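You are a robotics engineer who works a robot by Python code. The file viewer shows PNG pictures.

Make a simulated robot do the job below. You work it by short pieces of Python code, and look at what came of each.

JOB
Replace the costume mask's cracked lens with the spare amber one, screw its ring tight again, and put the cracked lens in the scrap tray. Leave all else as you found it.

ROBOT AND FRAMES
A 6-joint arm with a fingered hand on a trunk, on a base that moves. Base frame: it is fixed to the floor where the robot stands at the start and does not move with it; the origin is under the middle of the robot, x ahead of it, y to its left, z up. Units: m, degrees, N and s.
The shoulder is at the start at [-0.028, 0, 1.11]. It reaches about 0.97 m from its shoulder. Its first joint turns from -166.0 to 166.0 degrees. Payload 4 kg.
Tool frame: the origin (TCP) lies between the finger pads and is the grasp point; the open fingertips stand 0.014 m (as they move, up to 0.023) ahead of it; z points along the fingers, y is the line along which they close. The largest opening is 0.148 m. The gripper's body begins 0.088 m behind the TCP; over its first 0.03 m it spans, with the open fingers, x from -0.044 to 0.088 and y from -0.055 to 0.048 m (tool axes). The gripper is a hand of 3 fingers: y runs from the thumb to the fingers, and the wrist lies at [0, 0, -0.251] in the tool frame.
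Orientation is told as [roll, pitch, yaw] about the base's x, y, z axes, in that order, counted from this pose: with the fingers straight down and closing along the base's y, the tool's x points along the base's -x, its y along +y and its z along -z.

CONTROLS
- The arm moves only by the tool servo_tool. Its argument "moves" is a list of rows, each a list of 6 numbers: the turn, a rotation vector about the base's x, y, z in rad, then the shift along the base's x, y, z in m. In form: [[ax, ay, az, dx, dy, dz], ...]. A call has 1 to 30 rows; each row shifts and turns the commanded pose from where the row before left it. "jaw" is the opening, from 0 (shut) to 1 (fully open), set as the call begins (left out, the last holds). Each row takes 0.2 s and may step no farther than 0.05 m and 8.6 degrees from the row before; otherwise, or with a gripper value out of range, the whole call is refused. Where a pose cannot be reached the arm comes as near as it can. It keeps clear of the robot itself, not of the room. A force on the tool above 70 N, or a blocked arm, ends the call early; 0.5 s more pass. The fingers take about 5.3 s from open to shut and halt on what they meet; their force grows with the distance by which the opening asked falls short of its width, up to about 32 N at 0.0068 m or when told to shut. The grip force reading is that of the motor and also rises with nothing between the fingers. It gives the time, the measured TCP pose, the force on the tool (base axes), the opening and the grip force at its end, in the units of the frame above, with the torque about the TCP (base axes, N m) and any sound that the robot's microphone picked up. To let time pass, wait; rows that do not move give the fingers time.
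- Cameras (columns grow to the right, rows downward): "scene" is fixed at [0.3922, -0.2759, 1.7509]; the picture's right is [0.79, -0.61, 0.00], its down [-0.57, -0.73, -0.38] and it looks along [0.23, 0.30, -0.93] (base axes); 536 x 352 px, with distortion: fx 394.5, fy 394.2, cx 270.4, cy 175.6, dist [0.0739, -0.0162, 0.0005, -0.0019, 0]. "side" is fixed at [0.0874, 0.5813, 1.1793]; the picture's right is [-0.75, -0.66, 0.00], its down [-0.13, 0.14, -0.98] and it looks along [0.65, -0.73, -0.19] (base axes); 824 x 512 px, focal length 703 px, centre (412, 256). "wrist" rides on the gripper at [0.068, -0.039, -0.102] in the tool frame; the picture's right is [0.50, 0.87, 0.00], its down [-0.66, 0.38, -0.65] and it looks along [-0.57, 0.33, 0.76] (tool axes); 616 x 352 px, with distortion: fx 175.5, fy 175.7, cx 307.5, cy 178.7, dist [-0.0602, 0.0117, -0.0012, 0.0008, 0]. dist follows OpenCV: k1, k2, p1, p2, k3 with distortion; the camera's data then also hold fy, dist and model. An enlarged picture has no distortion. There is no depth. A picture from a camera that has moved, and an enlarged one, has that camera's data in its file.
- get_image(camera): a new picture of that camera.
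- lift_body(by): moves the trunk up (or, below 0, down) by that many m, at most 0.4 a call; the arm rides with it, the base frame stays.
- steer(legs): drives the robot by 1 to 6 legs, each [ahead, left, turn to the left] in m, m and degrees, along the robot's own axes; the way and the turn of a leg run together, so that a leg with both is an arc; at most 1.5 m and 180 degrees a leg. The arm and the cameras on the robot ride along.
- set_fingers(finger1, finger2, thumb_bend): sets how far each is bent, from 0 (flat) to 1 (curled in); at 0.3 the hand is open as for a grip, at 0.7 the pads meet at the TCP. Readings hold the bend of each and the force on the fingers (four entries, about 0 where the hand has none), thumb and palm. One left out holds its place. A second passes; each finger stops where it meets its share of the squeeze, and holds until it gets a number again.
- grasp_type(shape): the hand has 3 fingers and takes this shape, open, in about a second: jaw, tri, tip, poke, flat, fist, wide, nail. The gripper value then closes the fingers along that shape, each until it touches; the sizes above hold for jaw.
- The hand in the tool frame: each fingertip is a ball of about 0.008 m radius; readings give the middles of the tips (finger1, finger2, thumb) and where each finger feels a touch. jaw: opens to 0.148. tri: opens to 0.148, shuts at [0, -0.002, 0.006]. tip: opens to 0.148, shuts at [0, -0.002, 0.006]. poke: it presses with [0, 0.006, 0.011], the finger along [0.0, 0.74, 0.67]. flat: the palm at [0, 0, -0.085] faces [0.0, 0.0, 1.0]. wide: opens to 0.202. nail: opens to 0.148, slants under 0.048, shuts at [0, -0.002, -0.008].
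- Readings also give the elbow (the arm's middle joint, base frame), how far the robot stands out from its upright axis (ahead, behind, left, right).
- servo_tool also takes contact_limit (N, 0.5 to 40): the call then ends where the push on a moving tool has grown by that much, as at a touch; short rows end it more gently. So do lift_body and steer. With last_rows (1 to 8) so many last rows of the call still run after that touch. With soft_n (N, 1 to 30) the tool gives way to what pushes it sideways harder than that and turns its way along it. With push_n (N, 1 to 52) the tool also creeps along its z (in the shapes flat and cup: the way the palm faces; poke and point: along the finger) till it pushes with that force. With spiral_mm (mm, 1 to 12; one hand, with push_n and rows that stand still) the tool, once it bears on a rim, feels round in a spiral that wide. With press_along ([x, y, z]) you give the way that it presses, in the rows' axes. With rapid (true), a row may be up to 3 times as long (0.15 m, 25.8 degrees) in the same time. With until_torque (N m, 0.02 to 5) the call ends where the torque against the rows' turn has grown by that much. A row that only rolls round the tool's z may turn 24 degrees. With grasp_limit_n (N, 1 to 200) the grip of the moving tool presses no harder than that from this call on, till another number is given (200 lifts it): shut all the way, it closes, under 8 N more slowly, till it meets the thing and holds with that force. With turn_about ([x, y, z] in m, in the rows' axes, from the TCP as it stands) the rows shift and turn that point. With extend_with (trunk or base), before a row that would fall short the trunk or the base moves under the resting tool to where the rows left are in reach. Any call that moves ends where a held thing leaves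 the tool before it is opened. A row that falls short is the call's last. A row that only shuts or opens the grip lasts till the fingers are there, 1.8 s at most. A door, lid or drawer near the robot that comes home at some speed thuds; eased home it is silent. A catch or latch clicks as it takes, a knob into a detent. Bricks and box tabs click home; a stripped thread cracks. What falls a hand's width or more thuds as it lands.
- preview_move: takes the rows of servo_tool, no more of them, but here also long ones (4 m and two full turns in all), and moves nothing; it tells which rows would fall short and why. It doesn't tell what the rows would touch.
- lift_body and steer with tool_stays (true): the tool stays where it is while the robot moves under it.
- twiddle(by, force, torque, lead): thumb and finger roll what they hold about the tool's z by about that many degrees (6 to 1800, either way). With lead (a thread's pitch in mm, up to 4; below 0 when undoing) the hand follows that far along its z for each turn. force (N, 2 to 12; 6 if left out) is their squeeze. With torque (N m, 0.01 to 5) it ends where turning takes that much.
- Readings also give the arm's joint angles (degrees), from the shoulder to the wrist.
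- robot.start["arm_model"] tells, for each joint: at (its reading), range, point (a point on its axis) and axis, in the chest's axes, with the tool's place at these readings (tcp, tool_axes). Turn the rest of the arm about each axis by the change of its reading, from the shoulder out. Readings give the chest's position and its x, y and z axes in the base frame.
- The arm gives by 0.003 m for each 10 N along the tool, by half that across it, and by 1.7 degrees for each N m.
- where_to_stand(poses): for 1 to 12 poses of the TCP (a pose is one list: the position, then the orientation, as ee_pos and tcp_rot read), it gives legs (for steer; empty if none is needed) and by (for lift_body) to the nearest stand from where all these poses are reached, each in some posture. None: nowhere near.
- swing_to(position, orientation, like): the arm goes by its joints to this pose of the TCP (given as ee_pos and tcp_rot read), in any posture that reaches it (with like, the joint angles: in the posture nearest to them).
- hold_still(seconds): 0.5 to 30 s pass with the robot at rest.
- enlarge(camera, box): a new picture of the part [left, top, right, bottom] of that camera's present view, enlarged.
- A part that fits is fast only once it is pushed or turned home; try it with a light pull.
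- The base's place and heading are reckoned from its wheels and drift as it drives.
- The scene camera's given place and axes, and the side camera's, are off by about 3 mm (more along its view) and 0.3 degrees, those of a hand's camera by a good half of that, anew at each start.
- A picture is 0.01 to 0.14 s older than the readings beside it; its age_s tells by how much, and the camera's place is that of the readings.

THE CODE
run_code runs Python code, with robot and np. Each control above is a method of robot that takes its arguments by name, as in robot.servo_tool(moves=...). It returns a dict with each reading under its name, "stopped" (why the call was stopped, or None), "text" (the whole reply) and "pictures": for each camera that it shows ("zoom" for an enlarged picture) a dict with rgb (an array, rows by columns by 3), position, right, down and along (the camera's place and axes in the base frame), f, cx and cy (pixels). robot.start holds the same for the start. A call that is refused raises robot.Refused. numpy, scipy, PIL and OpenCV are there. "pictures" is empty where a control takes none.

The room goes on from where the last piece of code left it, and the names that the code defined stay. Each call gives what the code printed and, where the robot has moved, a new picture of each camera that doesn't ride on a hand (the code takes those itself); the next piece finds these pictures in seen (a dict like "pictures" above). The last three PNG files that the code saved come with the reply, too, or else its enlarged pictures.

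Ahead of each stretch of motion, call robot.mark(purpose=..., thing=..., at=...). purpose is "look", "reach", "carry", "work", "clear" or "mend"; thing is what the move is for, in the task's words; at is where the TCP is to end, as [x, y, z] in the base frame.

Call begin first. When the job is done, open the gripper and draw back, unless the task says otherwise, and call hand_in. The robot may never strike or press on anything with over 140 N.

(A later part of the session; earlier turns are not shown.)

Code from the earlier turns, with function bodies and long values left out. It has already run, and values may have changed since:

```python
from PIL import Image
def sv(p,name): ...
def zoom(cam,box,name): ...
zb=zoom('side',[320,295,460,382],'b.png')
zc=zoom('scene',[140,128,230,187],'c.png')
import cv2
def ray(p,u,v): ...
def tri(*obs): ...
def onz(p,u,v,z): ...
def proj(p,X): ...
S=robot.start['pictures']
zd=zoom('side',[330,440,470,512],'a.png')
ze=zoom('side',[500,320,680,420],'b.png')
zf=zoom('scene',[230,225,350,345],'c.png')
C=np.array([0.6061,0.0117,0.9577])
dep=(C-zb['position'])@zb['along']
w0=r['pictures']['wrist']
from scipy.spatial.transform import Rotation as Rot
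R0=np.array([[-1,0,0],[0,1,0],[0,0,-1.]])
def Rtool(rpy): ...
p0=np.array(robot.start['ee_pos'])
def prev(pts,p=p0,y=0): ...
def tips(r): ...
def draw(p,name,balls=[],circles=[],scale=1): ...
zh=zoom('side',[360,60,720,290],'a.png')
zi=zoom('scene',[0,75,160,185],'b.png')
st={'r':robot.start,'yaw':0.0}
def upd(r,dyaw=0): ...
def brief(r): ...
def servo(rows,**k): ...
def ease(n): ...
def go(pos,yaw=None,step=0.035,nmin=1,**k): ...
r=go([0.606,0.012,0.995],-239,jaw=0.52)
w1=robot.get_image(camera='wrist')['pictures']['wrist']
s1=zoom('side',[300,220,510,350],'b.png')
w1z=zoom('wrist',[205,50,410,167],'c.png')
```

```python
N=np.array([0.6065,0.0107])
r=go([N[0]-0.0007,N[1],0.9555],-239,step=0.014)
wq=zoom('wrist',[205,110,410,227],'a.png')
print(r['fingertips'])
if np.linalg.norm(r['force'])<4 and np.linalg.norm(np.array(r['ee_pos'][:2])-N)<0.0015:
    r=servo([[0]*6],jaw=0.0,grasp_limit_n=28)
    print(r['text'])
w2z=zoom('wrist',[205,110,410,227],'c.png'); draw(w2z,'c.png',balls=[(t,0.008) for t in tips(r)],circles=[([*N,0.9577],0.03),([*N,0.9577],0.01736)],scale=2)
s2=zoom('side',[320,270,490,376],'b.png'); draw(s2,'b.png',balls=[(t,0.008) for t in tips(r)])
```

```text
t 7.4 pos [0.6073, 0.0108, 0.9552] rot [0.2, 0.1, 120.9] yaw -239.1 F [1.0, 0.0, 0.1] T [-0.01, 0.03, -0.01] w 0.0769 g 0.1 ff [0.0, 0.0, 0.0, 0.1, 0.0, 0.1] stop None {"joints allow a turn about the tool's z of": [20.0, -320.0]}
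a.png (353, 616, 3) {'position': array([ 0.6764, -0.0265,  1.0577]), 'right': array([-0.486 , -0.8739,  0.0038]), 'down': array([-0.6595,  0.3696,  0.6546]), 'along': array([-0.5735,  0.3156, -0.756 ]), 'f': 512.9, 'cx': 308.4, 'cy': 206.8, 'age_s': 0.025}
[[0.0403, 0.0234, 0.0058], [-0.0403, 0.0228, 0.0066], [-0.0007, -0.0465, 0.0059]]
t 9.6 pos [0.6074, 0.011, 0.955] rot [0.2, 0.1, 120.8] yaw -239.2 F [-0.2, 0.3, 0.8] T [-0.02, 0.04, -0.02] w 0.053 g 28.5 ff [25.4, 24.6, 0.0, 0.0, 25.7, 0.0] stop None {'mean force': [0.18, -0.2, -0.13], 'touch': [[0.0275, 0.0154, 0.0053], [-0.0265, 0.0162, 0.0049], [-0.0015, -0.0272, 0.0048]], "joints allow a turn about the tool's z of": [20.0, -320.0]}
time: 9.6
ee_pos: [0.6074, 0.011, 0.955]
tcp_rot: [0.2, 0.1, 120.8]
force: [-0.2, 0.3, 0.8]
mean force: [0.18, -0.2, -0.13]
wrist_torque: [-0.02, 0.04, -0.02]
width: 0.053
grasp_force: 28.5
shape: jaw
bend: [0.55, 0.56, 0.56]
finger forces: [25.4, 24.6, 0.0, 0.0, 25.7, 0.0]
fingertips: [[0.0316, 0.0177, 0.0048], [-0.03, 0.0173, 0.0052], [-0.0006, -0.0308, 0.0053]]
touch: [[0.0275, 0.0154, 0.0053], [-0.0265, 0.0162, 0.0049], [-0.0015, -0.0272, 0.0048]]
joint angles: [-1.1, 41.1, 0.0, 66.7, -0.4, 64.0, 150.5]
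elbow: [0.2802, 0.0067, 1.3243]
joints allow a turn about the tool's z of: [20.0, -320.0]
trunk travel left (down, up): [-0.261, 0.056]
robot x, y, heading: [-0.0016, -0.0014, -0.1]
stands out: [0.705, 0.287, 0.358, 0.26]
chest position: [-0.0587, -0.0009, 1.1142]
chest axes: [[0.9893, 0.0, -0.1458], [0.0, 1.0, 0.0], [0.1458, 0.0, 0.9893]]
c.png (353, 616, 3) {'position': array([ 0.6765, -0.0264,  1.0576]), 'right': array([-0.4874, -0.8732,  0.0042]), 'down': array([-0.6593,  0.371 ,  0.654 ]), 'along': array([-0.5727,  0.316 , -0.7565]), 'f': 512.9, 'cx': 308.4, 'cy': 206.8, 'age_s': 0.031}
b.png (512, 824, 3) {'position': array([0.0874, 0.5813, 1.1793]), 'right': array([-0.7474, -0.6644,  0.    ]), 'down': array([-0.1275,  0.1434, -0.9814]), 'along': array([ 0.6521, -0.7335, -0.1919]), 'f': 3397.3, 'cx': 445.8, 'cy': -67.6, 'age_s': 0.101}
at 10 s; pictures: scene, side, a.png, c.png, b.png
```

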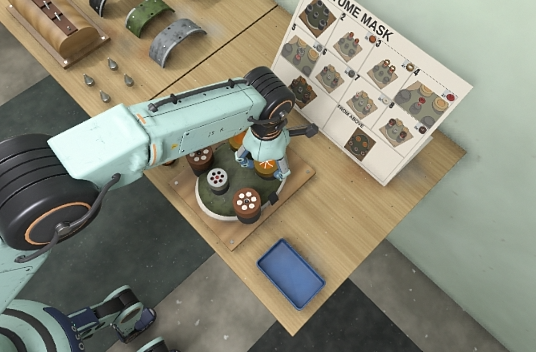

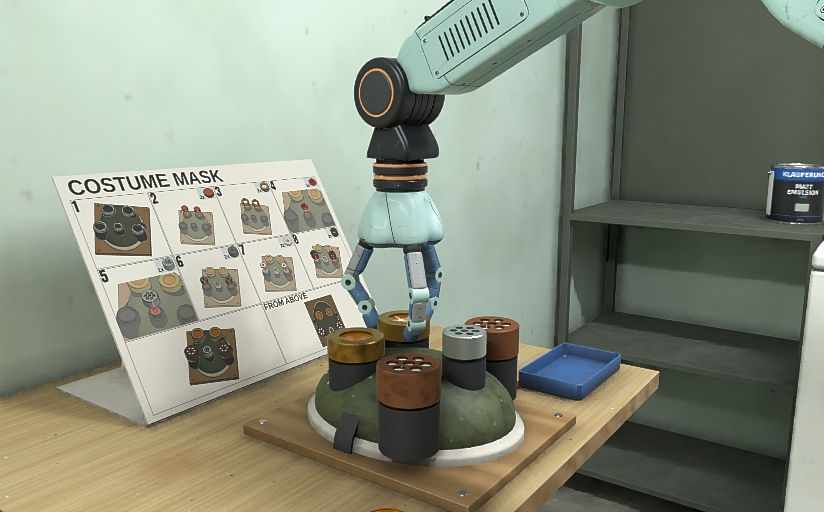

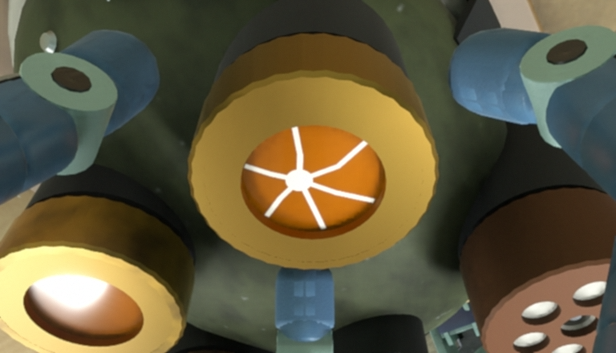

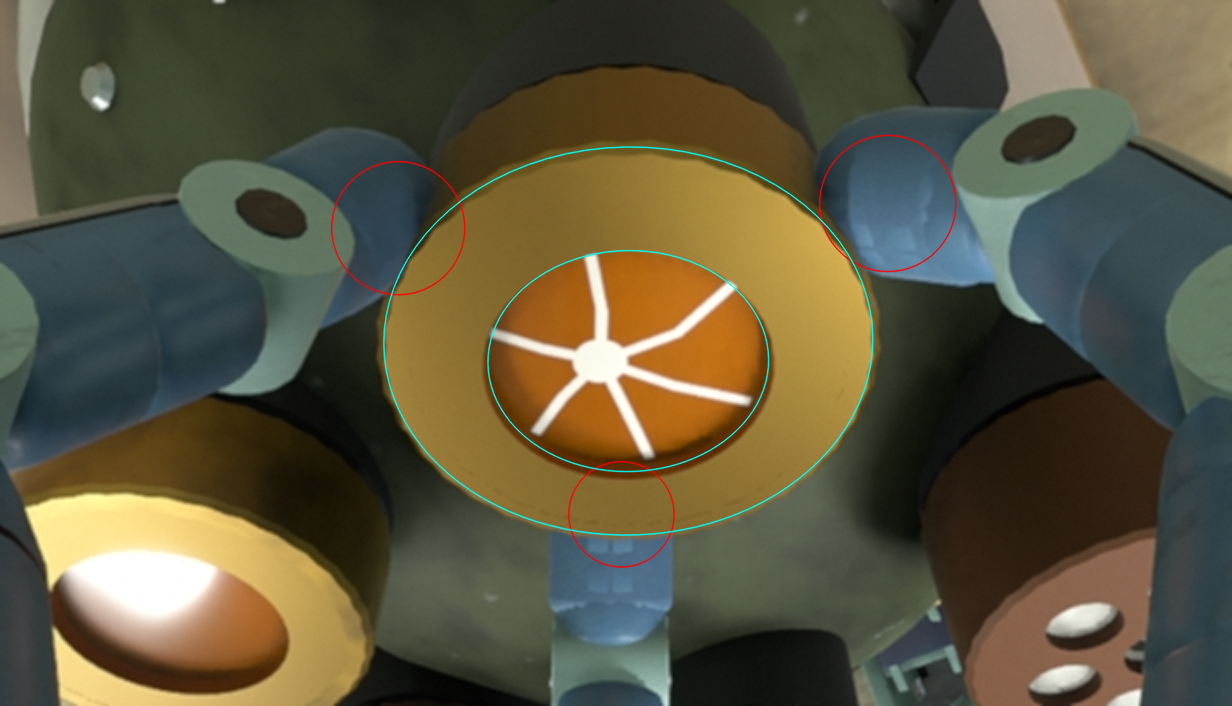

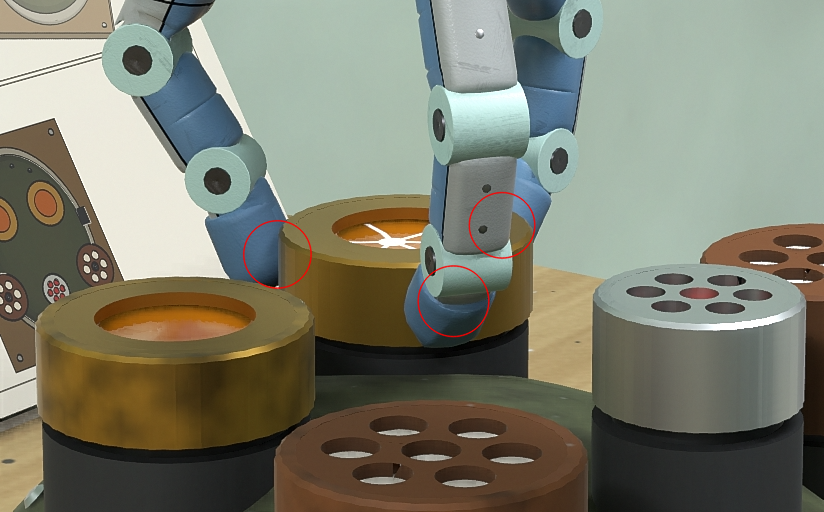

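```python
robot.mark(purpose='work',thing="unscrew the cracked lens's ring",at=[0.6065,0.0107,0.958])
log=[]
def turn(deg,pitch=0.0,per=8.0,shift=(0,0,0),about=None,**k):
    n=int(np.ceil(abs(deg)/per)); p=np.array(st['r']['ee_pos'])
    if about is not None: k['turn_about']=[float(about[0]-p[0]),float(about[1]-p[1]),0.0]
    r=servo([[0,0,np.radians(deg)/n,shift[0]/n,shift[1]/n,(pitch*deg/360+shift[2])/n]]*n,**k)
    log.append((st['yaw'],*r['ee_pos'],*r['force'],*r['wrist_torque']))
    return r
yaw_tight=st['yaw']; z_tight=st['r']['ee_pos'][2]
for d in [2,4,24]:
    r=turn(d,0.003,per=6,about=N)
    if r['stopped'] or abs(r['wrist_torque'][2])>1.2 or np.linalg.norm(r['force'])>12: break
print(r['fingertips'],r.get('touch'))
w3z=zoom('wrist',[205,110,410,227],'c.png')
s3=zoom('side',[320,270,490,376],'b.png')
```

```text
t 10.1 pos [0.6074, 0.011, 0.9551] rot [0.2, 0.0, 122.8] yaw -237.2 F [-1.0, 0.1, -0.3] T [-0.09, 0.03, -0.03] w 0.053 g 28.3 ff [25.3, 24.9, 0.1, 0.1, 25.2, 0.1] stop None {'touch': [[0.0266, 0.0148, 0.0046], [-0.0259, 0.0155, 0.0053], [-0.0017, -0.0267, 0.005]], "joints allow a turn about the tool's z of": [20.0, -320.0]}
t 10.6 pos [0.6073, 0.0112, 0.9551] rot [0.2, 0.1, 126.8] yaw -233.2 F [-1.1, -0.7, 0.8] T [-0.03, 0.03, -0.01] w 0.053 g 27.7 ff [25.3, 25.0, 0.0, 0.1, 25.2, 0.1] stop None {'touch': [[0.0271, 0.0147, 0.0048], [-0.0263, 0.016, 0.0051], [-0.0006, -0.0271, 0.0048]], "joints allow a turn about the tool's z of": [20.0, -310.0]}
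t 11.8 pos [0.6064, 0.0123, 0.9557] rot [0.2, 0.0, 151.0] yaw -209.0 F [-1.7, 0.6, 0.2] T [-0.01, 0.01, -0.05] w 0.053 g 28.0 ff [24.9, 25.3, 0.0, 0.1, 25.2, 0.0] stop None {'touch': [[0.0271, 0.0147, 0.0058], [-0.0258, 0.0159, 0.0054], [-0.001, -0.0272, 0.0047]], "joints allow a turn about the tool's z of": [50.0, -290.0]}
[[0.0316, 0.0177, 0.0048], [-0.03, 0.0173, 0.0052], [-0.0006, -0.0308, 0.0053]] [[0.0271, 0.0147, 0.0058], [-0.0258, 0.0159, 0.0054], [-0.001, -0.0272, 0.0047]]
c.png (353, 616, 3) {'position': array([0.6856, 0.0133, 1.0587]), 'right': array([ 0.0169, -0.9998,  0.0041]), 'down': array([-0.7551, -0.01  ,  0.6555]), 'along': array([-0.6554, -0.0142, -0.7552]), 'f': 512.9, 'cx': 308.4, 'cy': 206.8, 'age_s': 0.053}
b.png (512, 824, 3) {'position': array([0.0874, 0.5813, 1.1793]), 'right': array([-0.7474, -0.6644,  0.    ]), 'down': array([-0.1275,  0.1434, -0.9814]), 'along': array([ 0.6521, -0.7335, -0.1919]), 'f': 3397.3, 'cx': 445.8, 'cy': -67.6, 'age_s': 0.057}
at 12 s; pictures: scene, side, c.png, b.png
```

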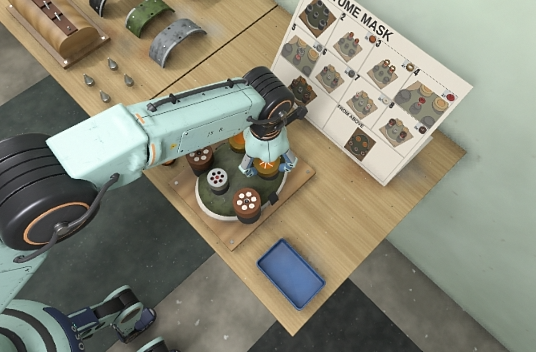

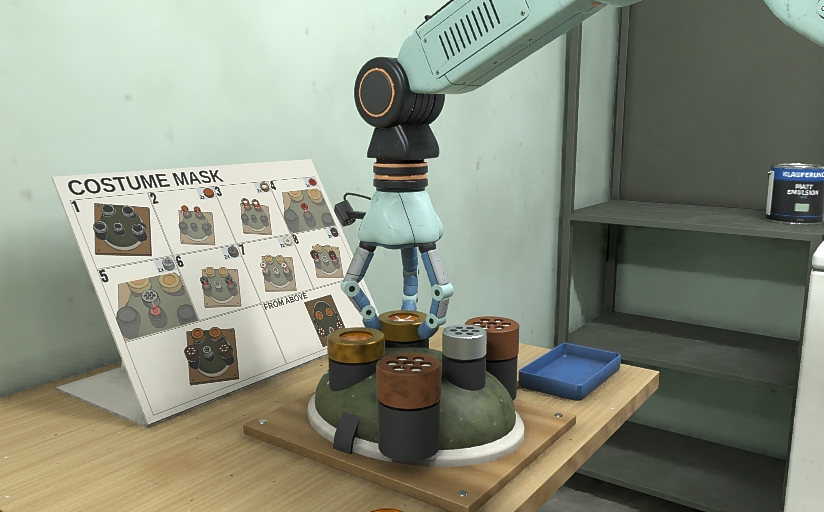

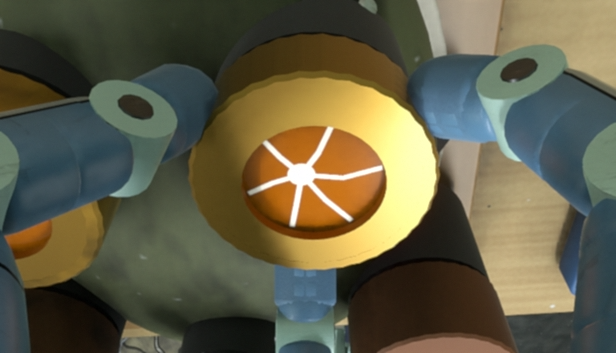

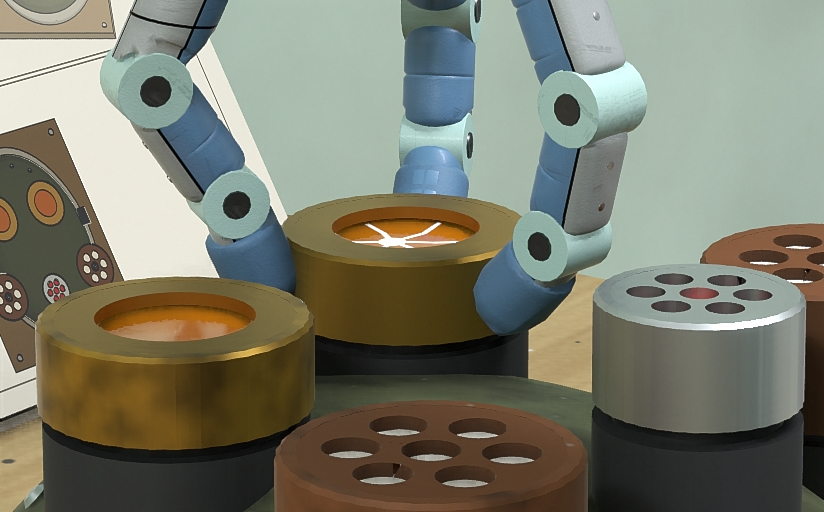

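```python
sp=[(yaw_tight,s2),(st['yaw'],s3)]
for i in range(2):
    r=turn(85,0.003,per=10,about=N,until_torque=0.4)
    sp.append((st['yaw'],robot.enlarge(camera='side',box=[320,270,490,376])['pictures']['zoom']))
    sv(sp[-1][1],'ab'[i]+'.png')
    if r['stopped'] or np.linalg.norm(r['force'])>7: break
w4z=zoom('wrist',[205,110,410,227],'c.png')
```

```text
t 13.9 pos [0.6035, 0.01, 0.9575] rot [-0.1, -0.3, -123.8] yaw -123.8 F [-6.0, 2.1, -1.8] T [0.04, -0.03, -0.01] w 0.0535 g 28.3 ff [24.4, 24.3, 0.0, 0.0, 27.6, 0.1] stop None {'touch': [[0.0269, 0.0144, 0.0055], [-0.026, 0.0161, 0.0052], [-0.0007, -0.0273, 0.0058]], "joints allow a turn about the tool's z of": [130.0, -200.0]}
t 16.1 pos [0.6048, 0.0067, 0.9577] rot [-0.3, 0.1, -38.8] yaw -38.8 F [-10.8, 0.3, -1.4] T [0.09, 0.06, -0.02] w 0.0537 g 27.8 ff [27.7, 22.6, 0.0, 0.0, 28.2, 0.1] stop None {'touch': [[0.0279, 0.0138, 0.0047], [-0.0243, 0.0155, 0.0048], [-0.0008, -0.0279, 0.0049]], "joints allow a turn about the tool's z of": [220.0, -120.0]}
c.png (353, 616, 3) {'position': array([0.529 , 0.0209, 1.0609]), 'right': array([ 0.1514,  0.9885, -0.0026]), 'down': array([ 0.7519, -0.1135,  0.6495]), 'along': array([ 0.6418, -0.1003, -0.7604]), 'f': 512.9, 'cx': 308.4, 'cy': 206.8, 'age_s': 0.032}
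at 16 s; pictures: scene, side, a.png, b.png, c.png
```

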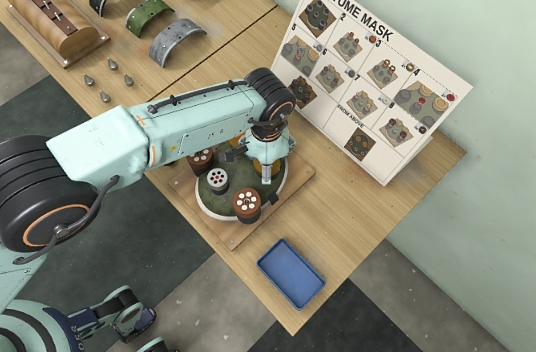

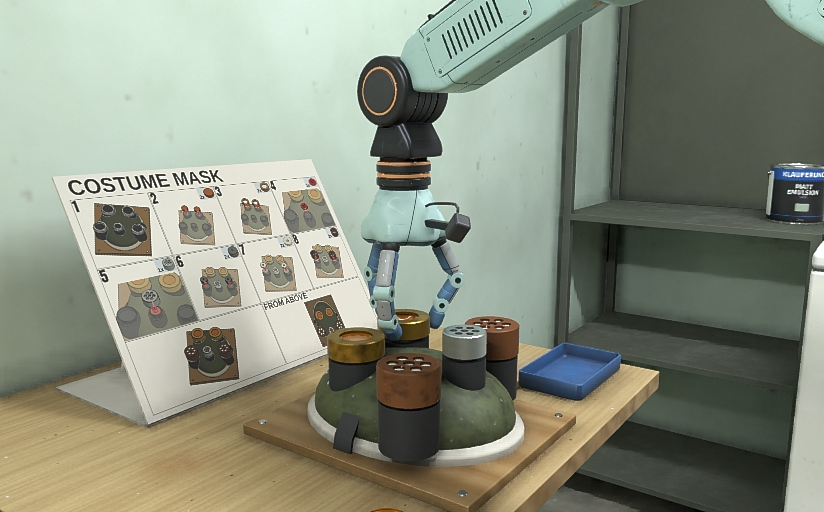

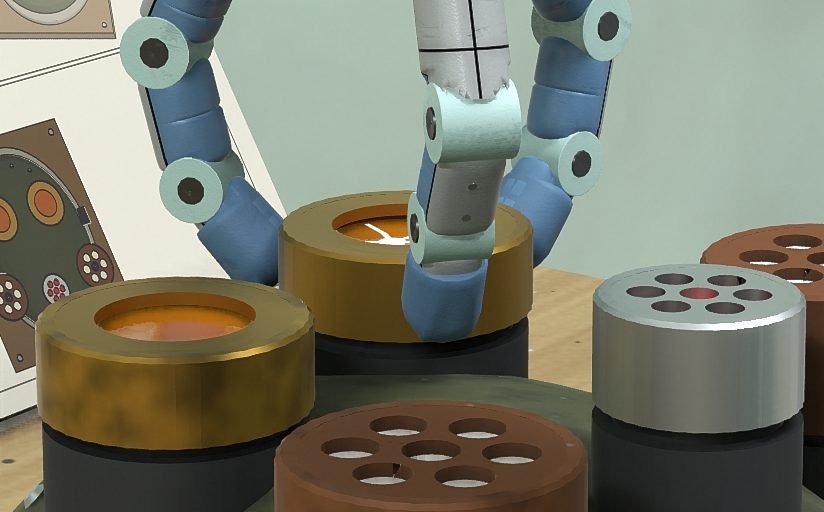

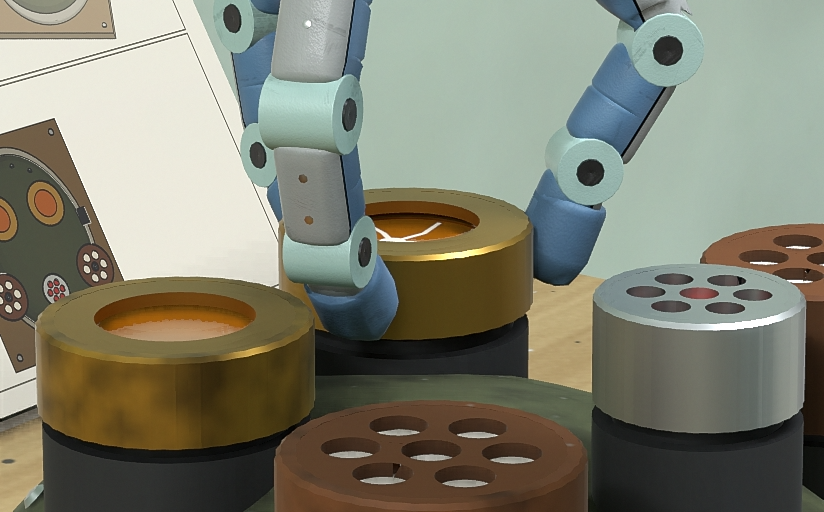

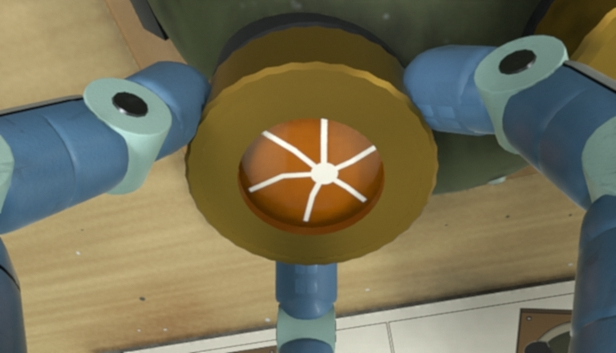

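```python
from scipy import ndimage as ndi
from scipy.optimize import least_squares
def crack(p,guess):
    im=p['rgb'].astype(float); u,v=map(int,guess)
    sub=im[v-25:v+26,u-25:u+26,2]
    sub=cv2.resize(sub,None,fx=8,fy=8,interpolation=cv2.INTER_CUBIC)
    m=sub>0.5*(sub.max()+np.median(sub))
    dt=ndi.distance_transform_edt(m); w=np.clip(dt-0.7*dt.max(),0,None)
    cy,cx=ndi.center_of_mass(w); return (cx+0.5)/8-0.5+u-25,(cy+0.5)/8-0.5+v-25
obs=[(p,*crack(p,g)) for p,g in [(w1z,(301,274)),(wq,(299,180)),(w2z,(300,180)),(w3z,(301,174)),(w4z,(324,173))]]
print([o[1:] for o in obs]); print(tri(*obs))
def corr(p,d):
    q=dict(p); q['position']=np.array(p['position'])+d[0]*np.array(p['right'])+d[1]*np.array(p['down'])+d[2]*np.array(p['along']); return q
def res(x):
    return np.concatenate([proj(corr(p,x[3:6]),x[:3])[0]-(u,v) for p,u,v in obs]+[x[3:6]/0.002,[(x[2]-0.9544)/0.002]])
s=least_squares(res,[0.607,0.014,0.954,0,0,0],x_scale=0.001); print(s.x.round(4),s.fun.round(2))
dW=s.x[3:6]; K0=s.x[:3]
print('offset vs fixed cams',K0-np.array([0.6076,0.0143,0.9544]))
def circfit(p,pts,z=None,rad=None):
    def f(x):
        zz=x[2] if z is None else z; rr=x[2] if z is not None else rad
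        return [np.linalg.norm(onz(p,u,v,zz)[:2]-x[:2])-rr for u,v in pts]
    z0=z if z is not None else p['position'][2]-0.1
    c=np.mean([onz(p,u,v,z0) for u,v in pts],0)
    s=least_squares(f,[c[0],c[1],0.02 if z is not None else z0],x_scale=0.001); return s.x.round(4),np.abs(s.fun).max().round(5)
print(circfit(corr(wq,dW),[(189,168),(439,168),(314,70),(314,269)],rad=0.0302))
print(circfit(corr(w4z,dW),[(185,162),(438,162),(312,64),(312,264)],rad=0.0302))
```

```text
[(np.float64(300.91539160641514), np.float64(273.50505122758284)), (np.float64(298.8166028851039), np.float64(179.7293825722196)), (np.float64(299.6986168658754), np.float64(180.0172348269522)), (np.float64(301.01850725787847), np.float64(174.0594964103285)), (np.float64(323.7934148367844), np.float64(172.8979475985128))]
(array([0.6079, 0.0135, 0.9555]), [0.0008, 0.0004, 0.0004, 0.0007, 0.001])
[6.075e-01 1.310e-02 9.560e-01 7.000e-04 2.000e-04 2.200e-03] [ 0.8   1.07  0.67 -0.03  0.67  0.47 -1.58 -1.89 -0.36  0.63  0.34  0.08
  1.1   0.8 ]
offset vs fixed cams [-5.44400467e-05 -1.20468751e-03  1.59613841e-03]
(array([0.6057, 0.0101, 0.958 ]), np.float64(5e-05))
(array([0.606 , 0.0103, 0.9599]), np.float64(0.0003))
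at 16 s; pictures: none, as the robot has not moved
```

```python
N=np.array([0.6058,0.0102])
CT=np.array([0.0676,-0.039,-0.102])
Mc=np.stack([w0['right'],w0['down'],w0['along']],1); Mt=R0.T@Mc
def tcp(p=None):
    if p is None: p=robot.get_image(camera='wrist')['pictures']['wrist']
    R=np.stack([p['right'],p['down'],p['along']],1)@np.linalg.inv(Mt)
    return np.array(p['position'])-R@CT
for p in [w0,w1z,wq,w2z,w3z,w4z]: print(tcp(p).round(4))
def turn(deg,pitch=0.0,per=10.0,shift=(0,0,0),about=None,**k):
    n=int(np.ceil(abs(deg)/per)); p=tcp()
    if about is not None: k['turn_about']=[float(about[0]-p[0]),float(about[1]-p[1]),0.0]
    r=servo([[0,0,np.radians(deg)/n,shift[0]/n,shift[1]/n,(pitch*deg/360+shift[2])/n]]*n,**k)
    print('   tcp',tcp().round(4))
    return r
r=turn(40,0.003,shift=(-0.003,-0.0015,0),about=N,until_torque=0.4)
if not r['stopped'] and np.linalg.norm(r['force'])<8:
    F=np.array(r['force'])
    r=turn(35,0.003,shift=(F[0]*0.0002,F[1]*0.0002,0.0005),about=N,until_torque=0.4)
s5=zoom('side',[320,270,490,376],'b.png')
w5z=zoom('wrist',[185,100,430,240],'c.png')
```

```text
[0.3316 0.1989 1.1075]
[0.6065 0.0123 0.9965]
[0.6078 0.0112 0.9559]
[0.608  0.0114 0.9557]
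[0.6072 0.0116 0.957 ]
[0.6056 0.0089 0.9585]
t 17.2 pos [0.6051, 0.0064, 0.9577] rot [0.1, 0.3, 1.4] yaw 1.4 F [-3.6, 1.4, -1.2] T [0.05, -0.02, -0.03] w 0.0533 g 28.1 ff [26.7, 26.8, 0.1, 0.1, 23.7, 0.0] stop None {'touch': [[0.0277, 0.015, 0.005], [-0.0256, 0.0168, 0.0053], [-0.0007, -0.0274, 0.0051]], "joints allow a turn about the tool's z of": [260.0, -80.0]}
   tcp [0.6068 0.0066 0.9583]
t 18.3 pos [0.6064, 0.0065, 0.9592] rot [0.3, 0.1, 36.1] yaw 36.1 F [-3.0, -0.8, -1.0] T [0.02, -0.03, -0.04] w 0.0532 g 28.0 ff [25.9, 27.1, 0.0, 0.0, 24.5, 0.0] stop None {'touch': [[0.0267, 0.015, 0.0052], [-0.0254, 0.015, 0.0049], [-0.0008, -0.0278, 0.0053]], "joints allow a turn about the tool's z of": [290.0, -40.0]}
   tcp [0.6074 0.0079 0.9588]
b.png (512, 824, 3) {'position': array([0.0874, 0.5813, 1.1793]), 'right': array([-0.7474, -0.6644,  0.    ]), 'down': array([-0.1275,  0.1434, -0.9814]), 'along': array([ 0.6521, -0.7335, -0.1919]), 'f': 3397.3, 'cx': 445.8, 'cy': -67.6, 'age_s': 0.107}
c.png (353, 616, 3) {'position': array([ 0.5761, -0.0637,  1.0607]), 'right': array([-0.9138,  0.4061,  0.0044]), 'down': array([0.31  , 0.6904, 0.6536]), 'along': array([ 0.2624,  0.5987, -0.7568]), 'f': 424.9, 'cx': 308.6, 'cy': 197.9, 'age_s': 0.038}
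at 18 s; pictures: scene, side, b.png, c.png
```

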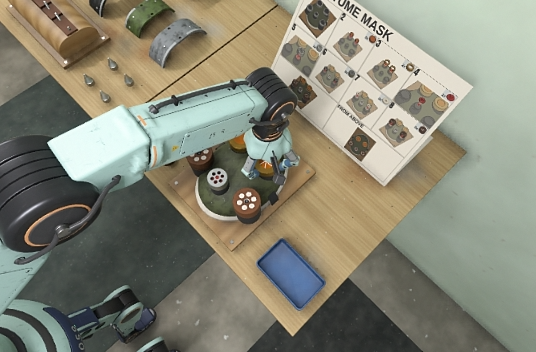

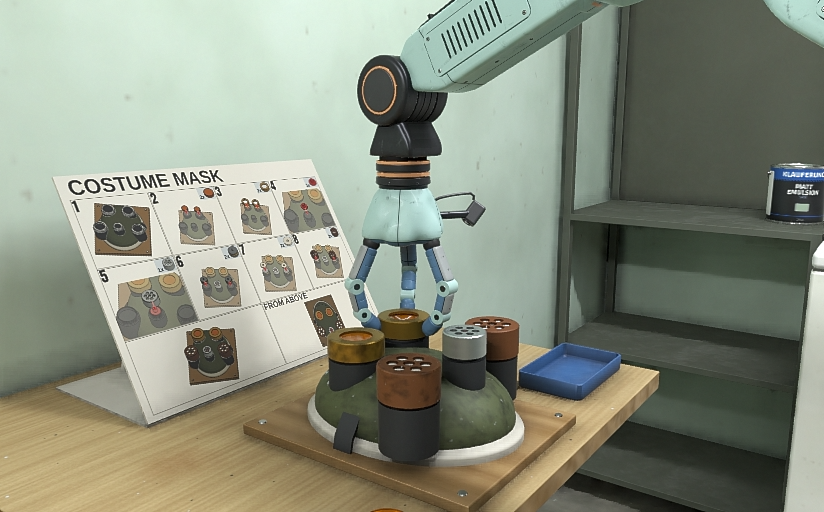

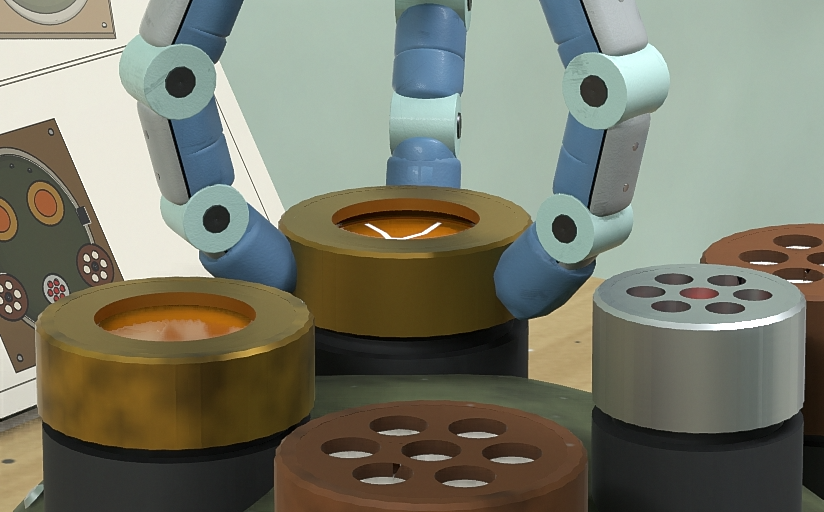

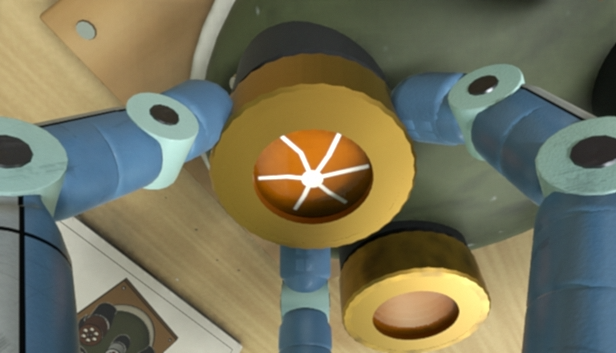

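```python
undone=st['yaw']-yaw_tight
def pos():
    return (tcp()+np.array(st['r']['ee_pos']))/2
def rewind(yaw,z,ztop=0.983):
    servo([[0]*6],jaw=0.48)
    p=pos(); d=N-p[:2]; dy=yaw-st['yaw']; s=np.sign(dy); a=np.radians
    up=ztop-p[2]; dn=z-ztop
    rest=abs(dy)-2*(3+8); n=int(np.ceil(rest/23))
    rows=[[0,0,a(3*s),d[0]/2,d[1]/2,up/2],[0,0,a(8*s),d[0]/2,d[1]/2,up/2]]+[[0,0,a(s*rest/n),0,0,0]]*n+[[0,0,a(8*s),0,0,dn/2],[0,0,a(3*s),0,0,dn/2]]
    r=servo(rows); print('   tcp',tcp().round(4)); return r
robot.mark(purpose='work',thing="unscrew the cracked lens's ring",at=[0.6058,0.0102,0.960])
r=rewind(-248,0.957)
w6=zoom('wrist',[205,110,410,227],'a.png')
if np.linalg.norm(r['force'])<4:
    r=servo([[0]*6],jaw=0.0,grasp_limit_n=20); print(r['fingertips'],tcp())
s6=zoom('side',[320,270,490,376],'b.png')
```

```text
t 19.9 pos [0.6073, 0.0088, 0.959] rot [0.2, 0.1, 35.9] yaw 35.9 F [-0.1, 0.9, 0.1] T [0.0, -0.03, 0.01] w 0.0715 g 0.0 ff [0.0, 0.0, 0.0, 0.0, 0.1, 0.0] stop None {'mean force': [-1.13, -0.51, -1.26], "joints allow a turn about the tool's z of": [290.0, -40.0]}
t 23.5 pos [0.6052, 0.0086, 0.958] rot [0.0, -0.3, 112.2] yaw -247.8 F [-0.2, -0.2, 0.1] T [-0.01, -0.02, 0.0] w 0.0715 g 0.0 ff [0.0, 0.0, 0.0, 0.0, 0.0, 0.0] stop None {"joints allow a turn about the tool's z of": [10.0, -330.0]}
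   tcp [0.6073 0.0086 0.9583]
a.png (353, 616, 3) {'position': array([ 0.6694, -0.0397,  1.0598]), 'right': array([-0.6119, -0.791 , -0.0015]), 'down': array([-0.5966,  0.4603,  0.6574]), 'along': array([-0.5193,  0.4032, -0.7535]), 'f': 512.9, 'cx': 308.4, 'cy': 206.8, 'age_s': 0.035}
t 24.9 pos [0.6052, 0.0086, 0.9576] rot [-0.1, -0.3, 112.4] yaw -247.6 F [-0.1, 0.3, 0.5] T [0.03, 0.0, 0.01] w 0.0545 g 19.4 ff [17.1, 16.9, 0.0, 0.1, 17.2, 0.0] stop None {'mean force': [-0.02, 0.03, 0.04], 'touch': [[0.0242, 0.014, 0.0048], [-0.0268, 0.015, 0.0059], [0.0005, -0.0292, 0.0047]], "joints allow a turn about the tool's z of": [10.0, -330.0]}
[[0.0288, 0.0158, 0.0046], [-0.0294, 0.0178, 0.004], [-0.0002, -0.033, 0.0046]] [0.6052469  0.01008222 0.95734717]
b.png (512, 824, 3) {'position': array([0.0874, 0.5813, 1.1793]), 'right': array([-0.7474, -0.6644,  0.    ]), 'down': array([-0.1275,  0.1434, -0.9814]), 'along': array([ 0.6521, -0.7335, -0.1919]), 'f': 3397.3, 'cx': 445.8, 'cy': -67.6, 'age_s': 0.109}
at 25 s; pictures: scene, side, a.png, b.png
```

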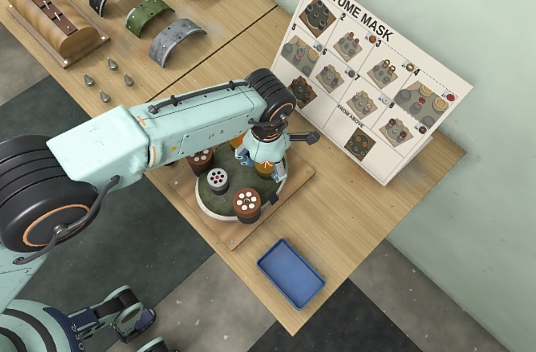

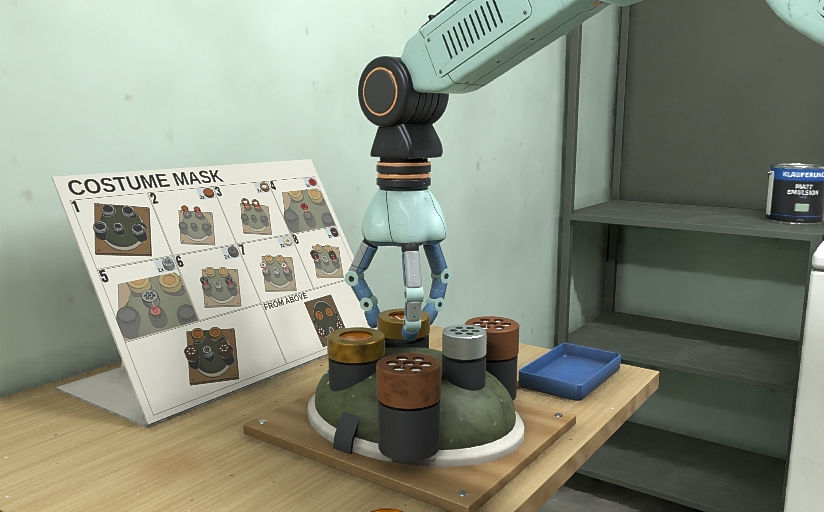

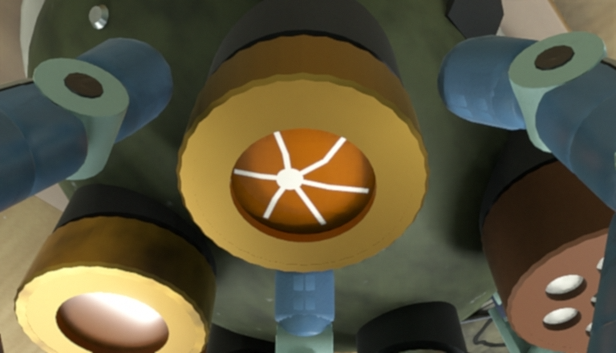

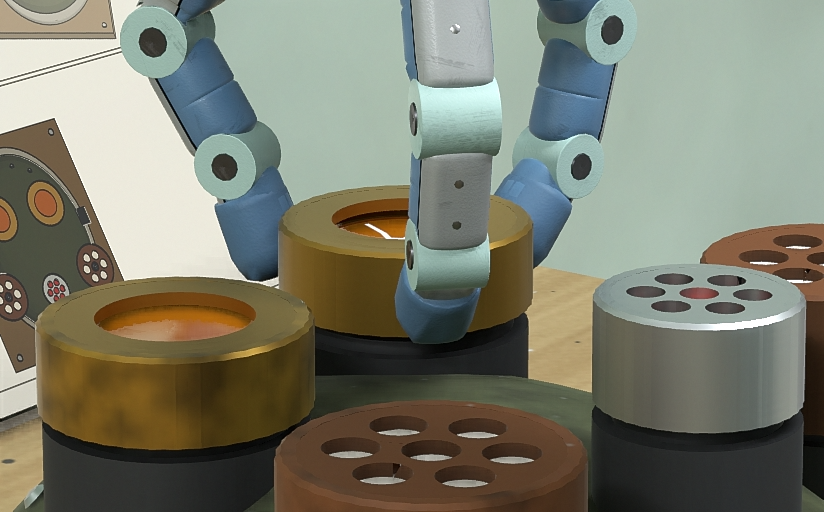

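```python
yaw_g2=st['yaw']; ims=[]
for i,(d,up) in enumerate([(95,0.001),(95,0),(94,0)]):
    F=np.array(st['r']['force']); F=np.where(np.abs(F)>2.5,F,0)
    r=turn(d,0.003,per=14,shift=(F[0]*0.0002,F[1]*0.0002,up),until_torque=0.4)
    p=robot.enlarge(camera='side',box=[320,270,490,376])['pictures']['zoom']; sv(p,'abc'[i]+'.png'); ims.append(p)
    print('   undone',undone+st['yaw']-yaw_g2)
    if r['stopped'] or np.linalg.norm(r['force'])>9 or r['force'][2]>-0.7 or 'sound' in r['text']: break
```

```text
t 26.7 pos [0.6053, 0.0089, 0.9571] rot [-0.3, -0.1, -152.7] yaw -152.7 F [0.4, 1.9, -1.4] T [0.08, 0.06, -0.03] w 0.0541 g 20.2 ff [17.2, 17.0, 0.1, 0.0, 19.3, 0.1] stop None {'touch': [[0.0253, 0.0141, 0.0046], [-0.0254, 0.0142, 0.0051], [-0.0001, -0.0294, 0.0048]], "joints allow a turn about the tool's z of": [100.0, -230.0]}
   tcp [0.6071 0.0107 0.9577]
   undone 370.20000000000005
t 28.4 pos [0.6052, 0.0093, 0.9585] rot [-0.3, -0.1, -57.9] yaw -57.9 F [-2.1, 2.7, -1.3] T [-0.08, 0.0, -0.01] w 0.0541 g 20.7 ff [17.9, 16.9, 0.0, 0.1, 18.9, 0.0] stop None {'touch': [[0.0248, 0.0134, 0.0051], [-0.0259, 0.014, 0.0052], [-0.0003, -0.0291, 0.005]], "joints allow a turn about the tool's z of": [200.0, -140.0]}
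   tcp [0.6053 0.0113 0.9581]
   undone 465.0
t 30.1 pos [0.6056, 0.0094, 0.9606] rot [-0.2, 0.0, 36.2] yaw 36.2 F [-1.6, 0.5, -0.5] T [0.03, -0.01, -0.02] w 0.0542 g 19.7 ff [18.1, 18.5, 0.1, 0.1, 17.5, 0.0] stop None {'touch': [[0.0253, 0.014, 0.0048], [-0.0258, 0.0142, 0.0059], [-0.0001, -0.0288, 0.0056]], "joints allow a turn about the tool's z of": [290.0, -40.0]}
   tcp [0.6053 0.0094 0.9615]
   undone 559.1
at 30 s; pictures: scene, side, a.png, b.png, c.png
```

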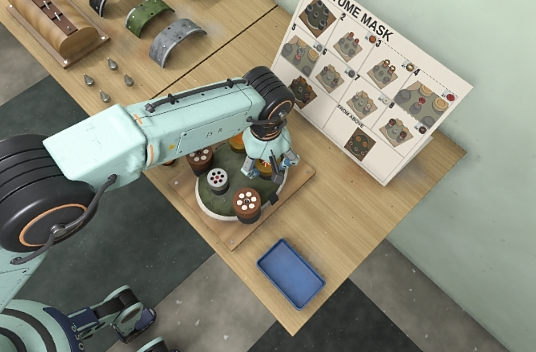

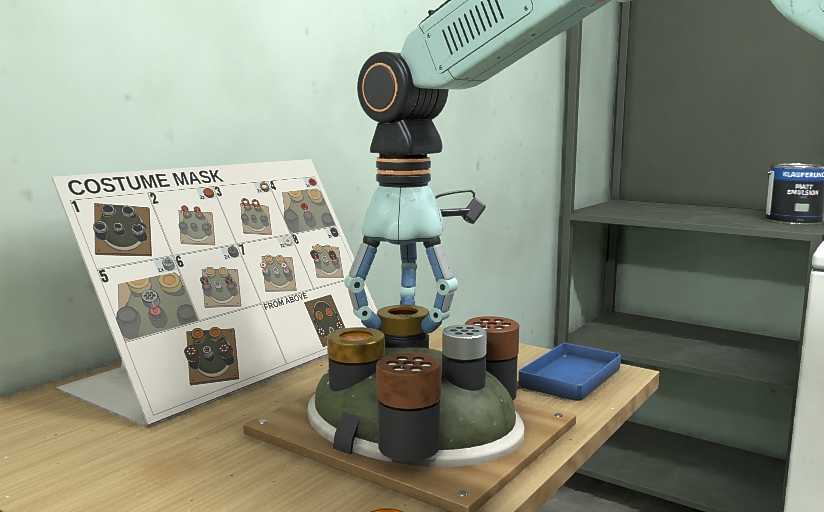

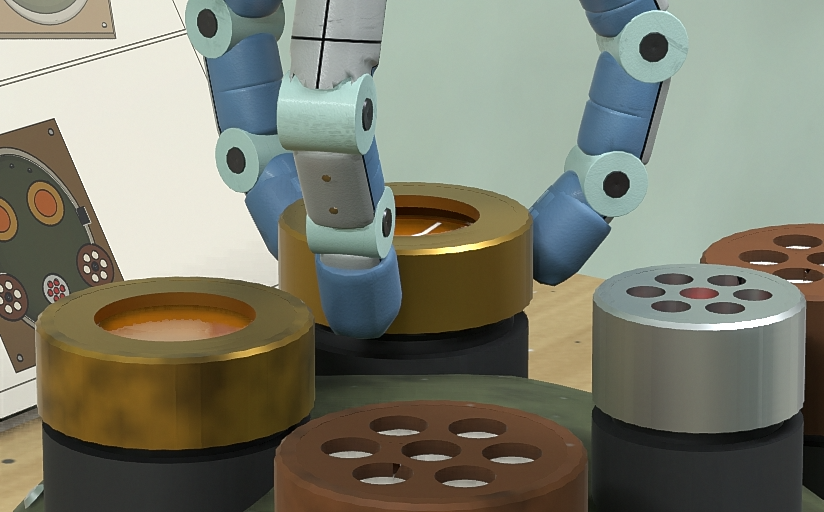

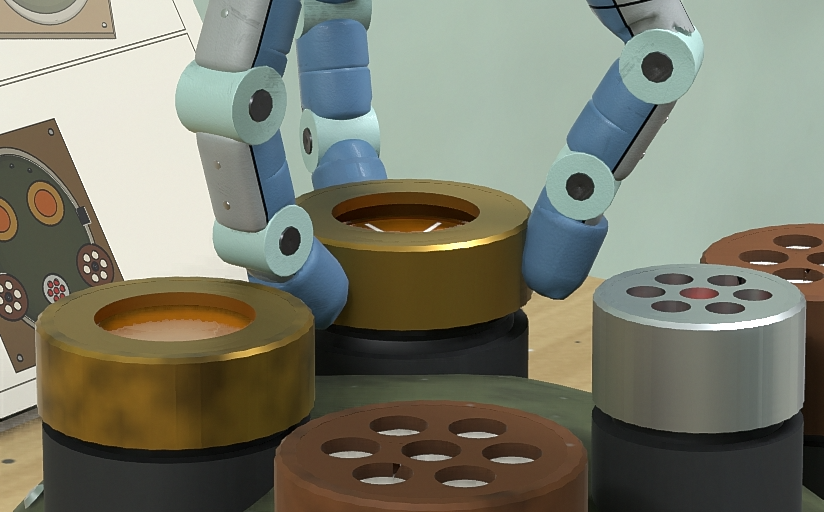

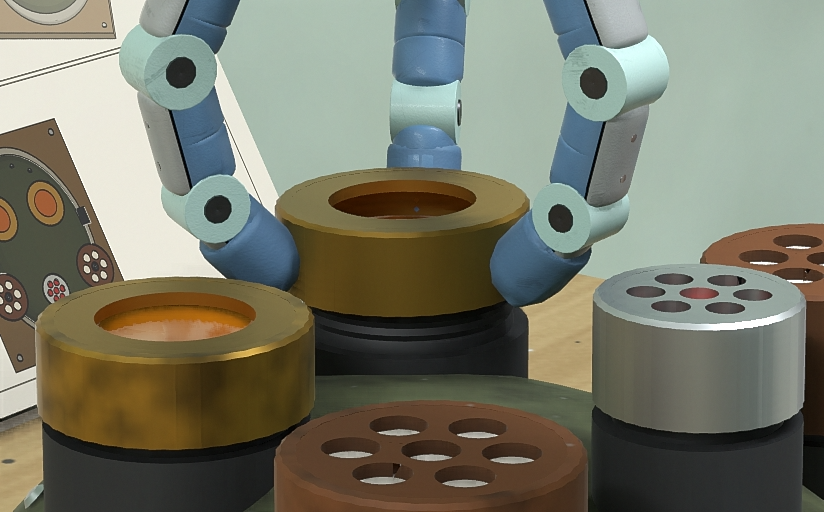

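```python
undone+=st['yaw']-yaw_g2; z_free=pos()[2]
PARK=np.array([0.615,-0.135])
robot.mark(purpose='carry',thing="the lens ring, to the table",at=[0.615,-0.135,0.8645])
r=servo([[0,0,0,0,0,0.004]]*4,contact_limit=6)
if not r['stopped']:
    r=servo([[0,0,0,0,0,0.012],[0,0,0,0,-0.004,0.008],[0,0,0,0.001,-0.018,0.002],[0,0,0,0.002,-0.03,0],[0,0,0,0.002,-0.034,-0.004],[0,0,0,0.002,-0.03,-0.016],[0,0,0,0.002,-0.02,-0.028],[0,0,0,0.0005,-0.008,-0.032],[0,0,0,0,0,-0.026],[0,0,0,0,0,-0.016]])
s7=zoom('side',[335,290,475,377],'a.png')
c7=zoom('scene',[222,130,312,189],'b.png')
w7=robot.get_image(camera='wrist')['pictures']['wrist']; draw(w7,'c.png',scale=2)
```

```text
t 31.3 pos [0.6047, 0.0094, 0.9758] rot [-0.3, 0.1, 36.0] yaw 36.0 F [0.3, 0.0, -0.8] T [0.0, -0.05, -0.02] w 0.0541 g 19.5 ff [16.9, 18.4, 0.1, 0.0, 19.7, 0.0] stop None {'touch': [[0.0241, 0.0141, 0.0047], [-0.0262, 0.0138, 0.006], [0.0001, -0.0286, 0.0053]], "joints allow a turn about the tool's z of": [290.0, -40.0]}
t 33.8 pos [0.6159, -0.134, 0.8776] rot [-0.3, 0.1, 36.0] yaw 36.0 F [-0.8, 1.0, -0.9] T [-0.02, 0.0, -0.03] w 0.0541 g 19.8 ff [16.6, 17.5, 0.0, 0.0, 20.1, 0.1] stop None {'touch': [[0.0251, 0.0129, 0.0051], [-0.0252, 0.0145, 0.0056], [0.0, -0.0299, 0.0049]], "joints allow a turn about the tool's z of": [310.0, -30.0]}
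a.png (512, 824, 3) {'position': array([0.0874, 0.5813, 1.1793]), 'right': array([-0.7474, -0.6644,  0.    ]), 'down': array([-0.1275,  0.1434, -0.9814]), 'along': array([ 0.6521, -0.7335, -0.1919]), 'f': 4139.3, 'cx': 453.2, 'cy': -200.1, 'age_s': 0.049}
b.png (351, 536, 3) {'position': array([ 0.3922, -0.2759,  1.7509]), 'right': array([ 0.789 , -0.6144,  0.    ]), 'down': array([-0.5688, -0.7305, -0.378 ]), 'along': array([ 0.2322,  0.2982, -0.9258]), 'f': 2345.6, 'cx': 287.8, 'cy': 271.1, 'age_s': 0.091}
at 34 s; pictures: scene, side, a.png, b.png, c.png
```

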